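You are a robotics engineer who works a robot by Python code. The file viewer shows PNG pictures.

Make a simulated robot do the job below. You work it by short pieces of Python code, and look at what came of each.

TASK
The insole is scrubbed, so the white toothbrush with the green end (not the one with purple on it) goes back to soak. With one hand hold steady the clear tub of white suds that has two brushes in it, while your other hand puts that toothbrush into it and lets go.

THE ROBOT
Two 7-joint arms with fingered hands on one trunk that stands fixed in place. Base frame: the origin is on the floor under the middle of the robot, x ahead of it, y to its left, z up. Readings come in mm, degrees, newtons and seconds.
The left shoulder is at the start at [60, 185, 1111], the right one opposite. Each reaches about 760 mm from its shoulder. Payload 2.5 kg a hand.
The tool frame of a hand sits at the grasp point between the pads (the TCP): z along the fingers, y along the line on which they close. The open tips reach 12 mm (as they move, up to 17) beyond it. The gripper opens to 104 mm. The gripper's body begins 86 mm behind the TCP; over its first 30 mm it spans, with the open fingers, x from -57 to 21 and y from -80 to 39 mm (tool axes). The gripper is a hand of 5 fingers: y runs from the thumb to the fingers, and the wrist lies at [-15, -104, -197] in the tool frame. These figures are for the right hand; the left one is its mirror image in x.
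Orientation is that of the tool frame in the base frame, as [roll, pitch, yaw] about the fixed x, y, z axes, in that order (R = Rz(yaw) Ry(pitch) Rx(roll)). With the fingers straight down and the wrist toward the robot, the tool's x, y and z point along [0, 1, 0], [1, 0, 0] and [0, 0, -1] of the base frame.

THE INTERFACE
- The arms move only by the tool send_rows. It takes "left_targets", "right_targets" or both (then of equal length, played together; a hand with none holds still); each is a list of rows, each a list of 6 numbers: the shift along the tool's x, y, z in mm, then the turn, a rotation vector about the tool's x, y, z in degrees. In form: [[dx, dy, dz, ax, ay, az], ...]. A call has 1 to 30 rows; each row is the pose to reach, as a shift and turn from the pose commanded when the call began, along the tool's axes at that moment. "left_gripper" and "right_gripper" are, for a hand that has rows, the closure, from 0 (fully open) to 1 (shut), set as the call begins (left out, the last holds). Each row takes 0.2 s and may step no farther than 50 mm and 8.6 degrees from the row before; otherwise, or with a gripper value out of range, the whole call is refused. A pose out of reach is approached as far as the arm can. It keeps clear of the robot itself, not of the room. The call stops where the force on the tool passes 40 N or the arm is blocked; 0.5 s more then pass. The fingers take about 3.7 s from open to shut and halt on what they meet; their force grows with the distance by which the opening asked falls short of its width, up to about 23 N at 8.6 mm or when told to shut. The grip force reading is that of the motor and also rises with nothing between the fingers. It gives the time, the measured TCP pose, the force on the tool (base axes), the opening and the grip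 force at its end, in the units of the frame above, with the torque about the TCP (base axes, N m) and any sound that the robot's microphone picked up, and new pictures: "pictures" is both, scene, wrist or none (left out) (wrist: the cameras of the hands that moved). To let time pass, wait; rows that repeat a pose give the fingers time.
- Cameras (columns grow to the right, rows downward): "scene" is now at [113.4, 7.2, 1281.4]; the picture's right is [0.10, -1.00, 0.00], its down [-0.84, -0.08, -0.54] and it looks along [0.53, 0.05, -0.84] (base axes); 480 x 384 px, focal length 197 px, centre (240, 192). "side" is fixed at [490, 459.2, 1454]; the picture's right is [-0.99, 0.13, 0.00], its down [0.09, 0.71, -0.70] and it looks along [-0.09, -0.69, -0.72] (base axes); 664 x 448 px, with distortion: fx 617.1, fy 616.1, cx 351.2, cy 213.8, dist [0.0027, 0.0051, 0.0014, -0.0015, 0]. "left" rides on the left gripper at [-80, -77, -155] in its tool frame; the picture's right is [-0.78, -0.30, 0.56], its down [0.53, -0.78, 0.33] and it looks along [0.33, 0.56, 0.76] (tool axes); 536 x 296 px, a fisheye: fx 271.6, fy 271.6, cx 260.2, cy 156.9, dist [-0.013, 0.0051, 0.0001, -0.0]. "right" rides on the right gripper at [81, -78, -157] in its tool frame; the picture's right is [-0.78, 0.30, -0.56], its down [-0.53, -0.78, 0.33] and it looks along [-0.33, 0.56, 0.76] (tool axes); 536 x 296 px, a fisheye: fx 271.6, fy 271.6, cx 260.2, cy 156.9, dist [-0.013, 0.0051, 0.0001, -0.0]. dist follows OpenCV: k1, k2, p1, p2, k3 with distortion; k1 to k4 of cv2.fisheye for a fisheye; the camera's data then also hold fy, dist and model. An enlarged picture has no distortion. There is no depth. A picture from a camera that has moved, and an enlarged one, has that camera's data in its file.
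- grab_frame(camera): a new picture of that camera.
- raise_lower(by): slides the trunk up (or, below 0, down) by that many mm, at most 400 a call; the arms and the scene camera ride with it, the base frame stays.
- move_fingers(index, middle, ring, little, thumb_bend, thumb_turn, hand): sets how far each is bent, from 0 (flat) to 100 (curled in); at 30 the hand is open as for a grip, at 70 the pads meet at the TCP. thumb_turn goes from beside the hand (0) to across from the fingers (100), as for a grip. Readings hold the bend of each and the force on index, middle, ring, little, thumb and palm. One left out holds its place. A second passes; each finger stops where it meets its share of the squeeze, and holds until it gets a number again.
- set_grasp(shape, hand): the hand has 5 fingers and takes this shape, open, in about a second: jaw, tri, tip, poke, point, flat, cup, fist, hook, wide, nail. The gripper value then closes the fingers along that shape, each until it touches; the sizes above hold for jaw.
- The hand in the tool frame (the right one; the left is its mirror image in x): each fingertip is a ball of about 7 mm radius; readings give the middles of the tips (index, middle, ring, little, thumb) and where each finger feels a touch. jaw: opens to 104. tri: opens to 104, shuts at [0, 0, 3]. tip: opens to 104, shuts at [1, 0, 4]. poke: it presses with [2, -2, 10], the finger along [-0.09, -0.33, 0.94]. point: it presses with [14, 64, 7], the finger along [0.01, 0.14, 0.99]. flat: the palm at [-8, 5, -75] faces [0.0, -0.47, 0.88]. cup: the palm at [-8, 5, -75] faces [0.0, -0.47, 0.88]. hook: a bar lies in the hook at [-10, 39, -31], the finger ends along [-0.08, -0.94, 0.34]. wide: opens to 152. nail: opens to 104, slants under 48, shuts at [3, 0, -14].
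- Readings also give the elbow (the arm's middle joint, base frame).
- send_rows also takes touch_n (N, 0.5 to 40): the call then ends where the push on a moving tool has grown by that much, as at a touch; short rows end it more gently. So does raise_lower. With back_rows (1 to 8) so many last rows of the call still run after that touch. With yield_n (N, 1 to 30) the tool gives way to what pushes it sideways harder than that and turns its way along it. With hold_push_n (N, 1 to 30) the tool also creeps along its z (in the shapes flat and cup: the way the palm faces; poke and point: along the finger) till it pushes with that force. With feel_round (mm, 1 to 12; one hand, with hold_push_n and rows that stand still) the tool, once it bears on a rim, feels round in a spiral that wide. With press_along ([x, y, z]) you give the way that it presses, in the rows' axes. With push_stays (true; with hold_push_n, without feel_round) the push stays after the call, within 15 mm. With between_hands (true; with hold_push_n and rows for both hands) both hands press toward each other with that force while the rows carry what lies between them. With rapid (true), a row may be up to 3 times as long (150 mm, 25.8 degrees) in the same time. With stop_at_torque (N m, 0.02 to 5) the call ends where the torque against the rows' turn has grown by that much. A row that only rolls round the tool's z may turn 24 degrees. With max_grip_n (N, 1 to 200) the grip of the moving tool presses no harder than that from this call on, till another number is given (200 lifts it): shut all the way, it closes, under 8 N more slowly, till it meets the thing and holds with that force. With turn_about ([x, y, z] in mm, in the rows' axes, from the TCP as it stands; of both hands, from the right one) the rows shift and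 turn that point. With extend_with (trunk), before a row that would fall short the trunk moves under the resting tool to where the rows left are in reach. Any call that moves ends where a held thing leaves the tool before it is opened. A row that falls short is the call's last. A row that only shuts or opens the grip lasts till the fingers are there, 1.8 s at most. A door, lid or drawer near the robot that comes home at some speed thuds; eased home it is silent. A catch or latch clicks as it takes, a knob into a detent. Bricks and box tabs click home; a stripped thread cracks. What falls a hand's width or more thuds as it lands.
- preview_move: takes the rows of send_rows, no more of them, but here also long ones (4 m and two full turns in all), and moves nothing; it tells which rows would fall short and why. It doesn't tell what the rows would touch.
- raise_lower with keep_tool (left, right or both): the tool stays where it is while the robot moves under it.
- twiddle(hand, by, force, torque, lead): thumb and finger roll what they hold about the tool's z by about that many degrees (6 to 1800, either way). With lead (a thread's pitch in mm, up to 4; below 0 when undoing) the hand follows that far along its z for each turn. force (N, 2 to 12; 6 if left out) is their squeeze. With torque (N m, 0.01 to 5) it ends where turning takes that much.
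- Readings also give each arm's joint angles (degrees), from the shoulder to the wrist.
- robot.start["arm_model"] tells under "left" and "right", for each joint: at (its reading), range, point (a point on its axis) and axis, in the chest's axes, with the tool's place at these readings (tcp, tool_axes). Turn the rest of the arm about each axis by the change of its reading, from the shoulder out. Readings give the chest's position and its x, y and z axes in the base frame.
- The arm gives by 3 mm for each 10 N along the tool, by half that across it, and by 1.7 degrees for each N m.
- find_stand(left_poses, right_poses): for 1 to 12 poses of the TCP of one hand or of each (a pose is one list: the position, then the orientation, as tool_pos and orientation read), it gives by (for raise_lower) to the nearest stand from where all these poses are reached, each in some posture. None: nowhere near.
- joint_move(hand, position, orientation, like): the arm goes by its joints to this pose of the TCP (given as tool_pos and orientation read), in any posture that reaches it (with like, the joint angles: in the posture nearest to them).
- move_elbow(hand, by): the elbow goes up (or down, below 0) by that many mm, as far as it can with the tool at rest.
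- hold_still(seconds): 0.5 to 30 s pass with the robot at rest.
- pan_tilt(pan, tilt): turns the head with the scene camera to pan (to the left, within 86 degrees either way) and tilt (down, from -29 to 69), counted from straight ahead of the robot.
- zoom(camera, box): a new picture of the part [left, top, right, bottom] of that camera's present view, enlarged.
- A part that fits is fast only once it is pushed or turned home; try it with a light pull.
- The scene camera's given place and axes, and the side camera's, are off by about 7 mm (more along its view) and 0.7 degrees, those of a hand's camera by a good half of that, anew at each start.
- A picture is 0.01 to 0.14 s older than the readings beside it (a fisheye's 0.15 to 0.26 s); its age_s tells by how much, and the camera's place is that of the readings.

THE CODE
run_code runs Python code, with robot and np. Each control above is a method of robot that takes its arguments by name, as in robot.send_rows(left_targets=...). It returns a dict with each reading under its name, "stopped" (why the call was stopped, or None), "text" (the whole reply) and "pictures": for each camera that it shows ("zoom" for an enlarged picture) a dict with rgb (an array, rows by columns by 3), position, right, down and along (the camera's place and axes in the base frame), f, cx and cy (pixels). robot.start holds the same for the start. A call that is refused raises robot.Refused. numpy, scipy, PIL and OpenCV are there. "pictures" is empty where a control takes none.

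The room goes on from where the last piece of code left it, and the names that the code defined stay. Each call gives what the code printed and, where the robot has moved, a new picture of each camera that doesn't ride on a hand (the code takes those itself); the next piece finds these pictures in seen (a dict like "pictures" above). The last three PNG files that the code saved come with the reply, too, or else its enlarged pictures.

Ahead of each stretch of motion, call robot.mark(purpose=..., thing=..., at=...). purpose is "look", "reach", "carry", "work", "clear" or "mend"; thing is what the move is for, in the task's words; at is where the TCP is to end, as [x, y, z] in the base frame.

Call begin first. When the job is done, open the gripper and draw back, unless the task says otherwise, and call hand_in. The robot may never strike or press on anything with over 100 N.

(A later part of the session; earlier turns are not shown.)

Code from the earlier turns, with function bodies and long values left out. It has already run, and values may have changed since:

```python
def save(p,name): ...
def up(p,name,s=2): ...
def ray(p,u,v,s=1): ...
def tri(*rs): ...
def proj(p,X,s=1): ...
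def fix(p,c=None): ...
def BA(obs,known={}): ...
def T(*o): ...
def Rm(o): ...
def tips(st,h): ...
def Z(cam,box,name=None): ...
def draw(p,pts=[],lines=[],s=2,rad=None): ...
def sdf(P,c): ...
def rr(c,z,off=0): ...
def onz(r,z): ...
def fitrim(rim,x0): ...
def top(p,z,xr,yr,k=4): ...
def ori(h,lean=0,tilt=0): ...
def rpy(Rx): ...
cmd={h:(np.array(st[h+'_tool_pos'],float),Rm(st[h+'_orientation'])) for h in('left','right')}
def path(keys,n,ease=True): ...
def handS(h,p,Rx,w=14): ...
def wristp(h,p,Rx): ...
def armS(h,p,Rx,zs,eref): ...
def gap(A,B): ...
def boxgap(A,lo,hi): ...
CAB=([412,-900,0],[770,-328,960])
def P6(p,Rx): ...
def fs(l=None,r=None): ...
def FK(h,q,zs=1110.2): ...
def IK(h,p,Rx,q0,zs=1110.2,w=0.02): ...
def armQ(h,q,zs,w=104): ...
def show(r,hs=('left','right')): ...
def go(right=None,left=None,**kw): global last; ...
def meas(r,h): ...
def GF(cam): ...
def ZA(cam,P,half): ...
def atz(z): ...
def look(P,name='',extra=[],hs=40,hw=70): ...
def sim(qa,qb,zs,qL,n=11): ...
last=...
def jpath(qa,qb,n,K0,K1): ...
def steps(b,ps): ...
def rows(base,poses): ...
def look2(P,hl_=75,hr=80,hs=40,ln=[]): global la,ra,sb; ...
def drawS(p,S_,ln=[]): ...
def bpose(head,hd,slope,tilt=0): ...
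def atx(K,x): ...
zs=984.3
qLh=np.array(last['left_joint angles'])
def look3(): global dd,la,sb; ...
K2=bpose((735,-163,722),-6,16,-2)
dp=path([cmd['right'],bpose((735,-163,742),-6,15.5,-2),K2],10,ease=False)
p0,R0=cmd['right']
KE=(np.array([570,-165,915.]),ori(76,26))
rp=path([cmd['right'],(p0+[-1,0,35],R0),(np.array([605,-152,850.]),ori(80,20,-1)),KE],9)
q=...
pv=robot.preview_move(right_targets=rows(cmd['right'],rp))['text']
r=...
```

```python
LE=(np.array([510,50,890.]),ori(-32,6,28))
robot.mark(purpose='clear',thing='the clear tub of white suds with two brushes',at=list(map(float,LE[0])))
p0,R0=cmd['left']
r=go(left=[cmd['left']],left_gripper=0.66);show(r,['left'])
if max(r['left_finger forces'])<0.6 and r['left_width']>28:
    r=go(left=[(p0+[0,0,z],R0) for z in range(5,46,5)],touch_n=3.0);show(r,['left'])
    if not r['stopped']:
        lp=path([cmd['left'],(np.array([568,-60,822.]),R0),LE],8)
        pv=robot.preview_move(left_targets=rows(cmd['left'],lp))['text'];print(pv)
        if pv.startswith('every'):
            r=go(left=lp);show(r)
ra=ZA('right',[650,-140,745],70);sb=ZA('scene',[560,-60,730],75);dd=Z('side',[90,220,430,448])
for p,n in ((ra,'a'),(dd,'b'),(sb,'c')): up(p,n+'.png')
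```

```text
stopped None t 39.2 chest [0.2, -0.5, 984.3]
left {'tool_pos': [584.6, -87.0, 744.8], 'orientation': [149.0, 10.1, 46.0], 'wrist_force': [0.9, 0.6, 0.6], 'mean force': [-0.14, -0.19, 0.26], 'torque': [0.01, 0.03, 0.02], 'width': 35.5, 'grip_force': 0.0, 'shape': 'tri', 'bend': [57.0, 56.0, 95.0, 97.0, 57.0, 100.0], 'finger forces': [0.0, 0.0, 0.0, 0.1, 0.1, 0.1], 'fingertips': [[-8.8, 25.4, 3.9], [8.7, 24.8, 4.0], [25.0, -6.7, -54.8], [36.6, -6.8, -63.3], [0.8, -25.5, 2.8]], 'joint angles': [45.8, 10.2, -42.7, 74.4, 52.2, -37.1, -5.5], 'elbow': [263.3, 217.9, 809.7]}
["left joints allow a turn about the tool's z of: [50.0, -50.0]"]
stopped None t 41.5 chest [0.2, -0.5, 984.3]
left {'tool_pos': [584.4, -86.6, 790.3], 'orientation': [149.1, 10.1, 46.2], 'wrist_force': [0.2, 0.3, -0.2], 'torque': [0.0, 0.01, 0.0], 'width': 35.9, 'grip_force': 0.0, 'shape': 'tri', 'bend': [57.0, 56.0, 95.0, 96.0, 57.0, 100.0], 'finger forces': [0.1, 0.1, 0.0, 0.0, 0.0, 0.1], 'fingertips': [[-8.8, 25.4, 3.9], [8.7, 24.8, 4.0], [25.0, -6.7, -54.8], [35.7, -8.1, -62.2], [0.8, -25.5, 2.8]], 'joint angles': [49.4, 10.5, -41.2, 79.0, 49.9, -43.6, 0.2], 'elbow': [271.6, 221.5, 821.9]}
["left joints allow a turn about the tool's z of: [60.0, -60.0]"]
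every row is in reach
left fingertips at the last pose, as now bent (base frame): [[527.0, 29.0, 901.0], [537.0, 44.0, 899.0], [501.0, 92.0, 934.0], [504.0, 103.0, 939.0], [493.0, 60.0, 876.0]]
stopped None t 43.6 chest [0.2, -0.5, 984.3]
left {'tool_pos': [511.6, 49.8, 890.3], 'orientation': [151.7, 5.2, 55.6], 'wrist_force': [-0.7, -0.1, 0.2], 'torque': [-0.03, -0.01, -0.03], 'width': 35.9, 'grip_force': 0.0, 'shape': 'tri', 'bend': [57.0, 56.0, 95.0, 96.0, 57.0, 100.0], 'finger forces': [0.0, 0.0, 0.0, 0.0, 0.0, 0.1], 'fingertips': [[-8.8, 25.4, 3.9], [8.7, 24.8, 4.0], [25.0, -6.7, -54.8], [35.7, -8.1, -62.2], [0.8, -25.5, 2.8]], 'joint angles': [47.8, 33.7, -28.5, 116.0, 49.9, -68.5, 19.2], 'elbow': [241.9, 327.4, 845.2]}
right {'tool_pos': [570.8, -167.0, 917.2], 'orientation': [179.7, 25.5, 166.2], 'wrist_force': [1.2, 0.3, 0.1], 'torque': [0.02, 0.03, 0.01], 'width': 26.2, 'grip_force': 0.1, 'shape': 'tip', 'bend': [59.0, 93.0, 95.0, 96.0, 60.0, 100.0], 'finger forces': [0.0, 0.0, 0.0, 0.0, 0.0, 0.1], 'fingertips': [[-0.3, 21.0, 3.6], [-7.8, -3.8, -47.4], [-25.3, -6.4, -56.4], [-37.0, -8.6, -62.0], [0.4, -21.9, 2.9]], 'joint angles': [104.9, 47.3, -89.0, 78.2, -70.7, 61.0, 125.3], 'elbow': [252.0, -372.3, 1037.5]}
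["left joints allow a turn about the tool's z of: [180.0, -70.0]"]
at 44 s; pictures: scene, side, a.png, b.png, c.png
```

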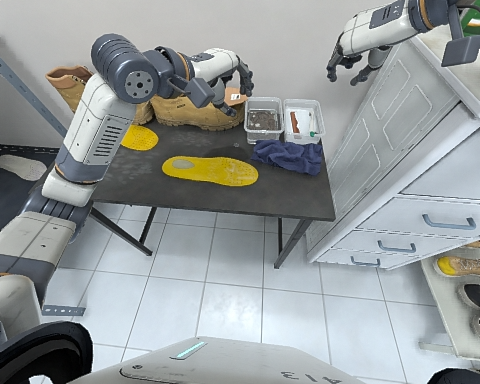

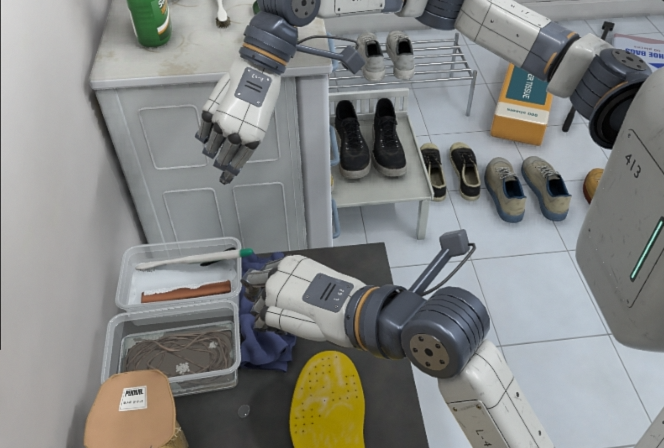

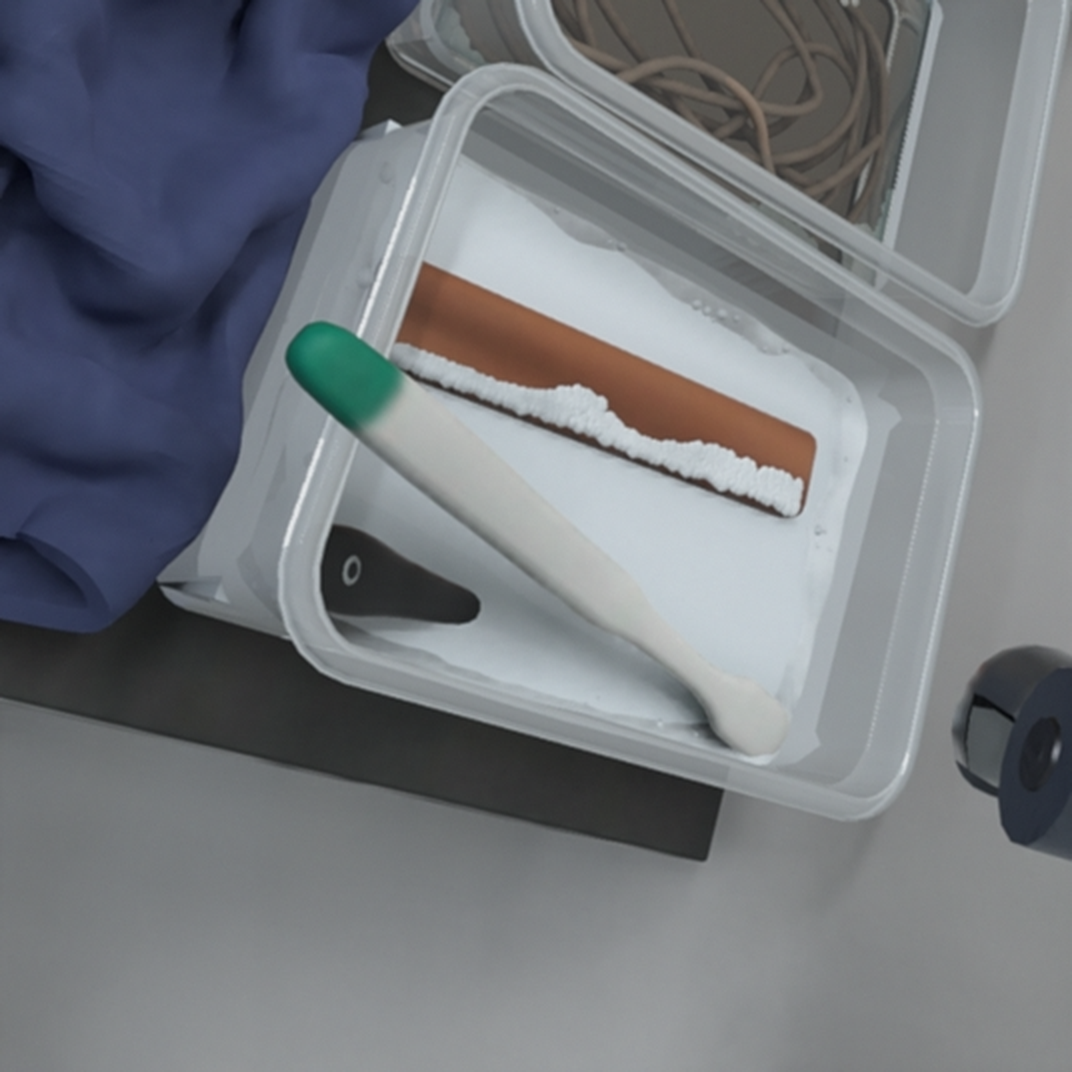

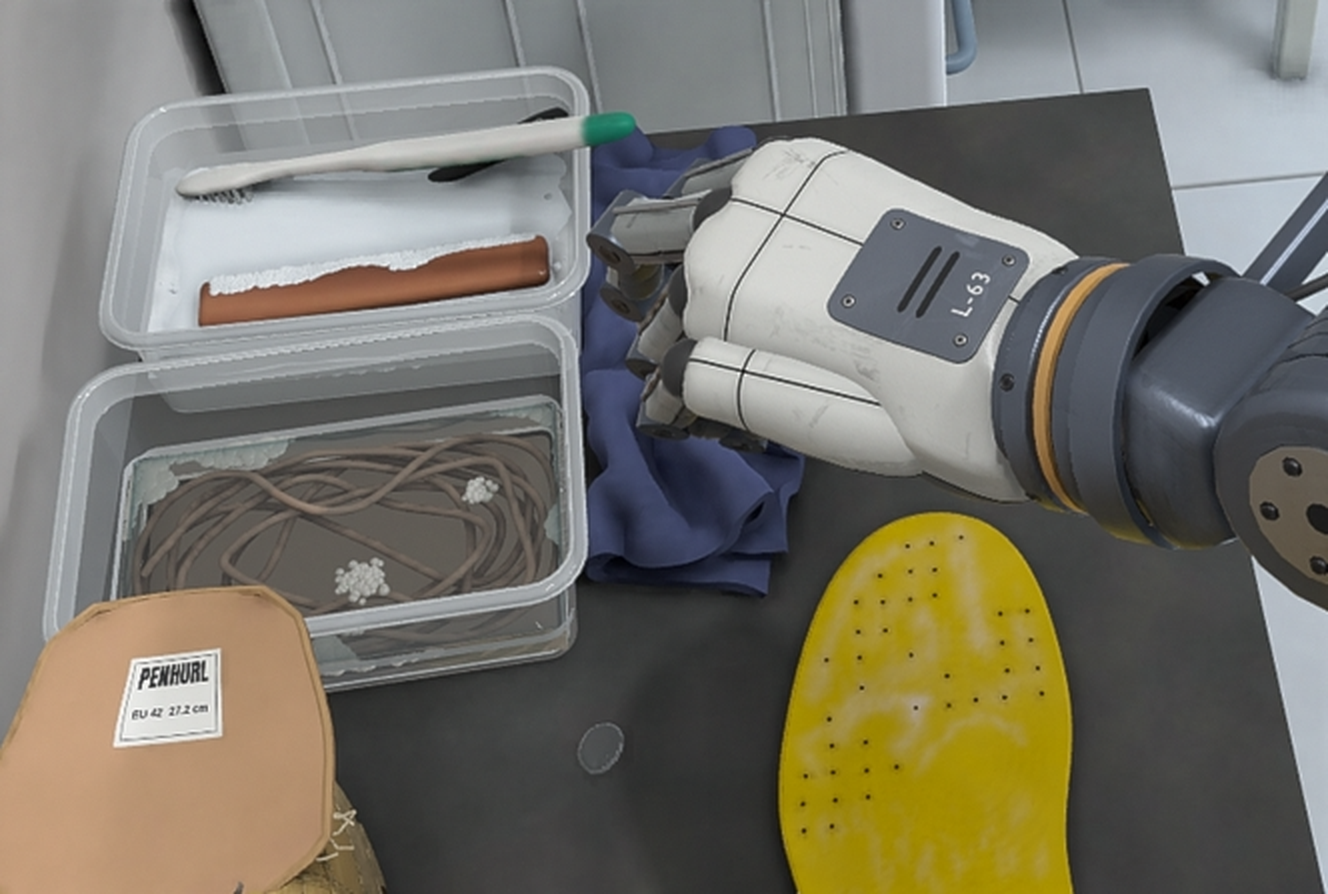

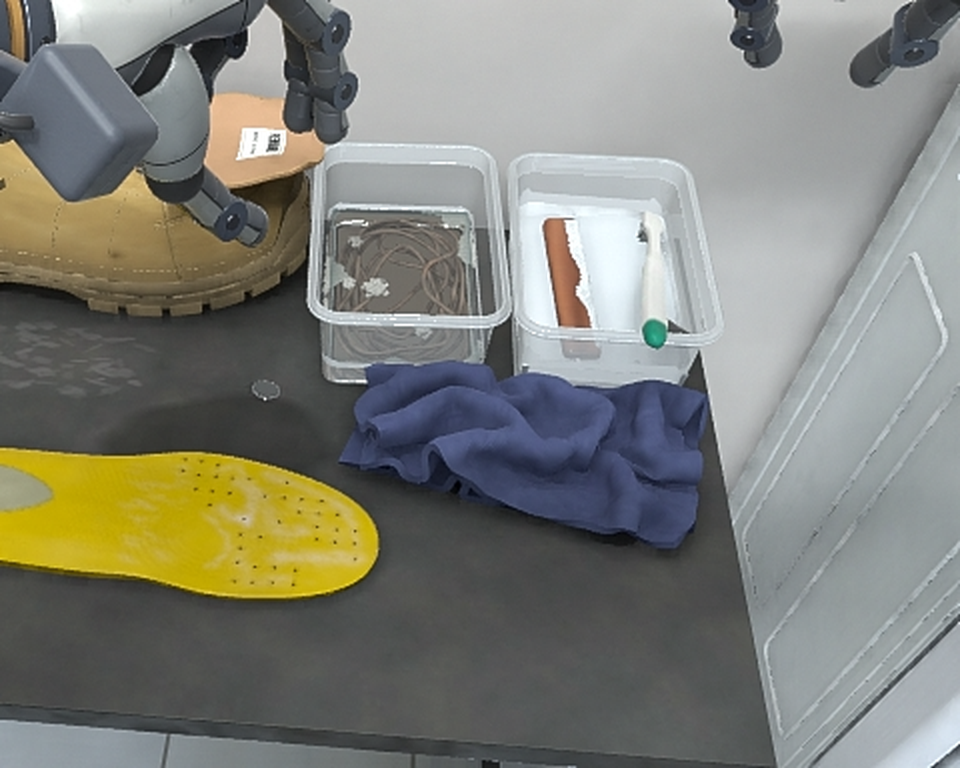

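Request:
hand_in()

```text
Handed in.
```

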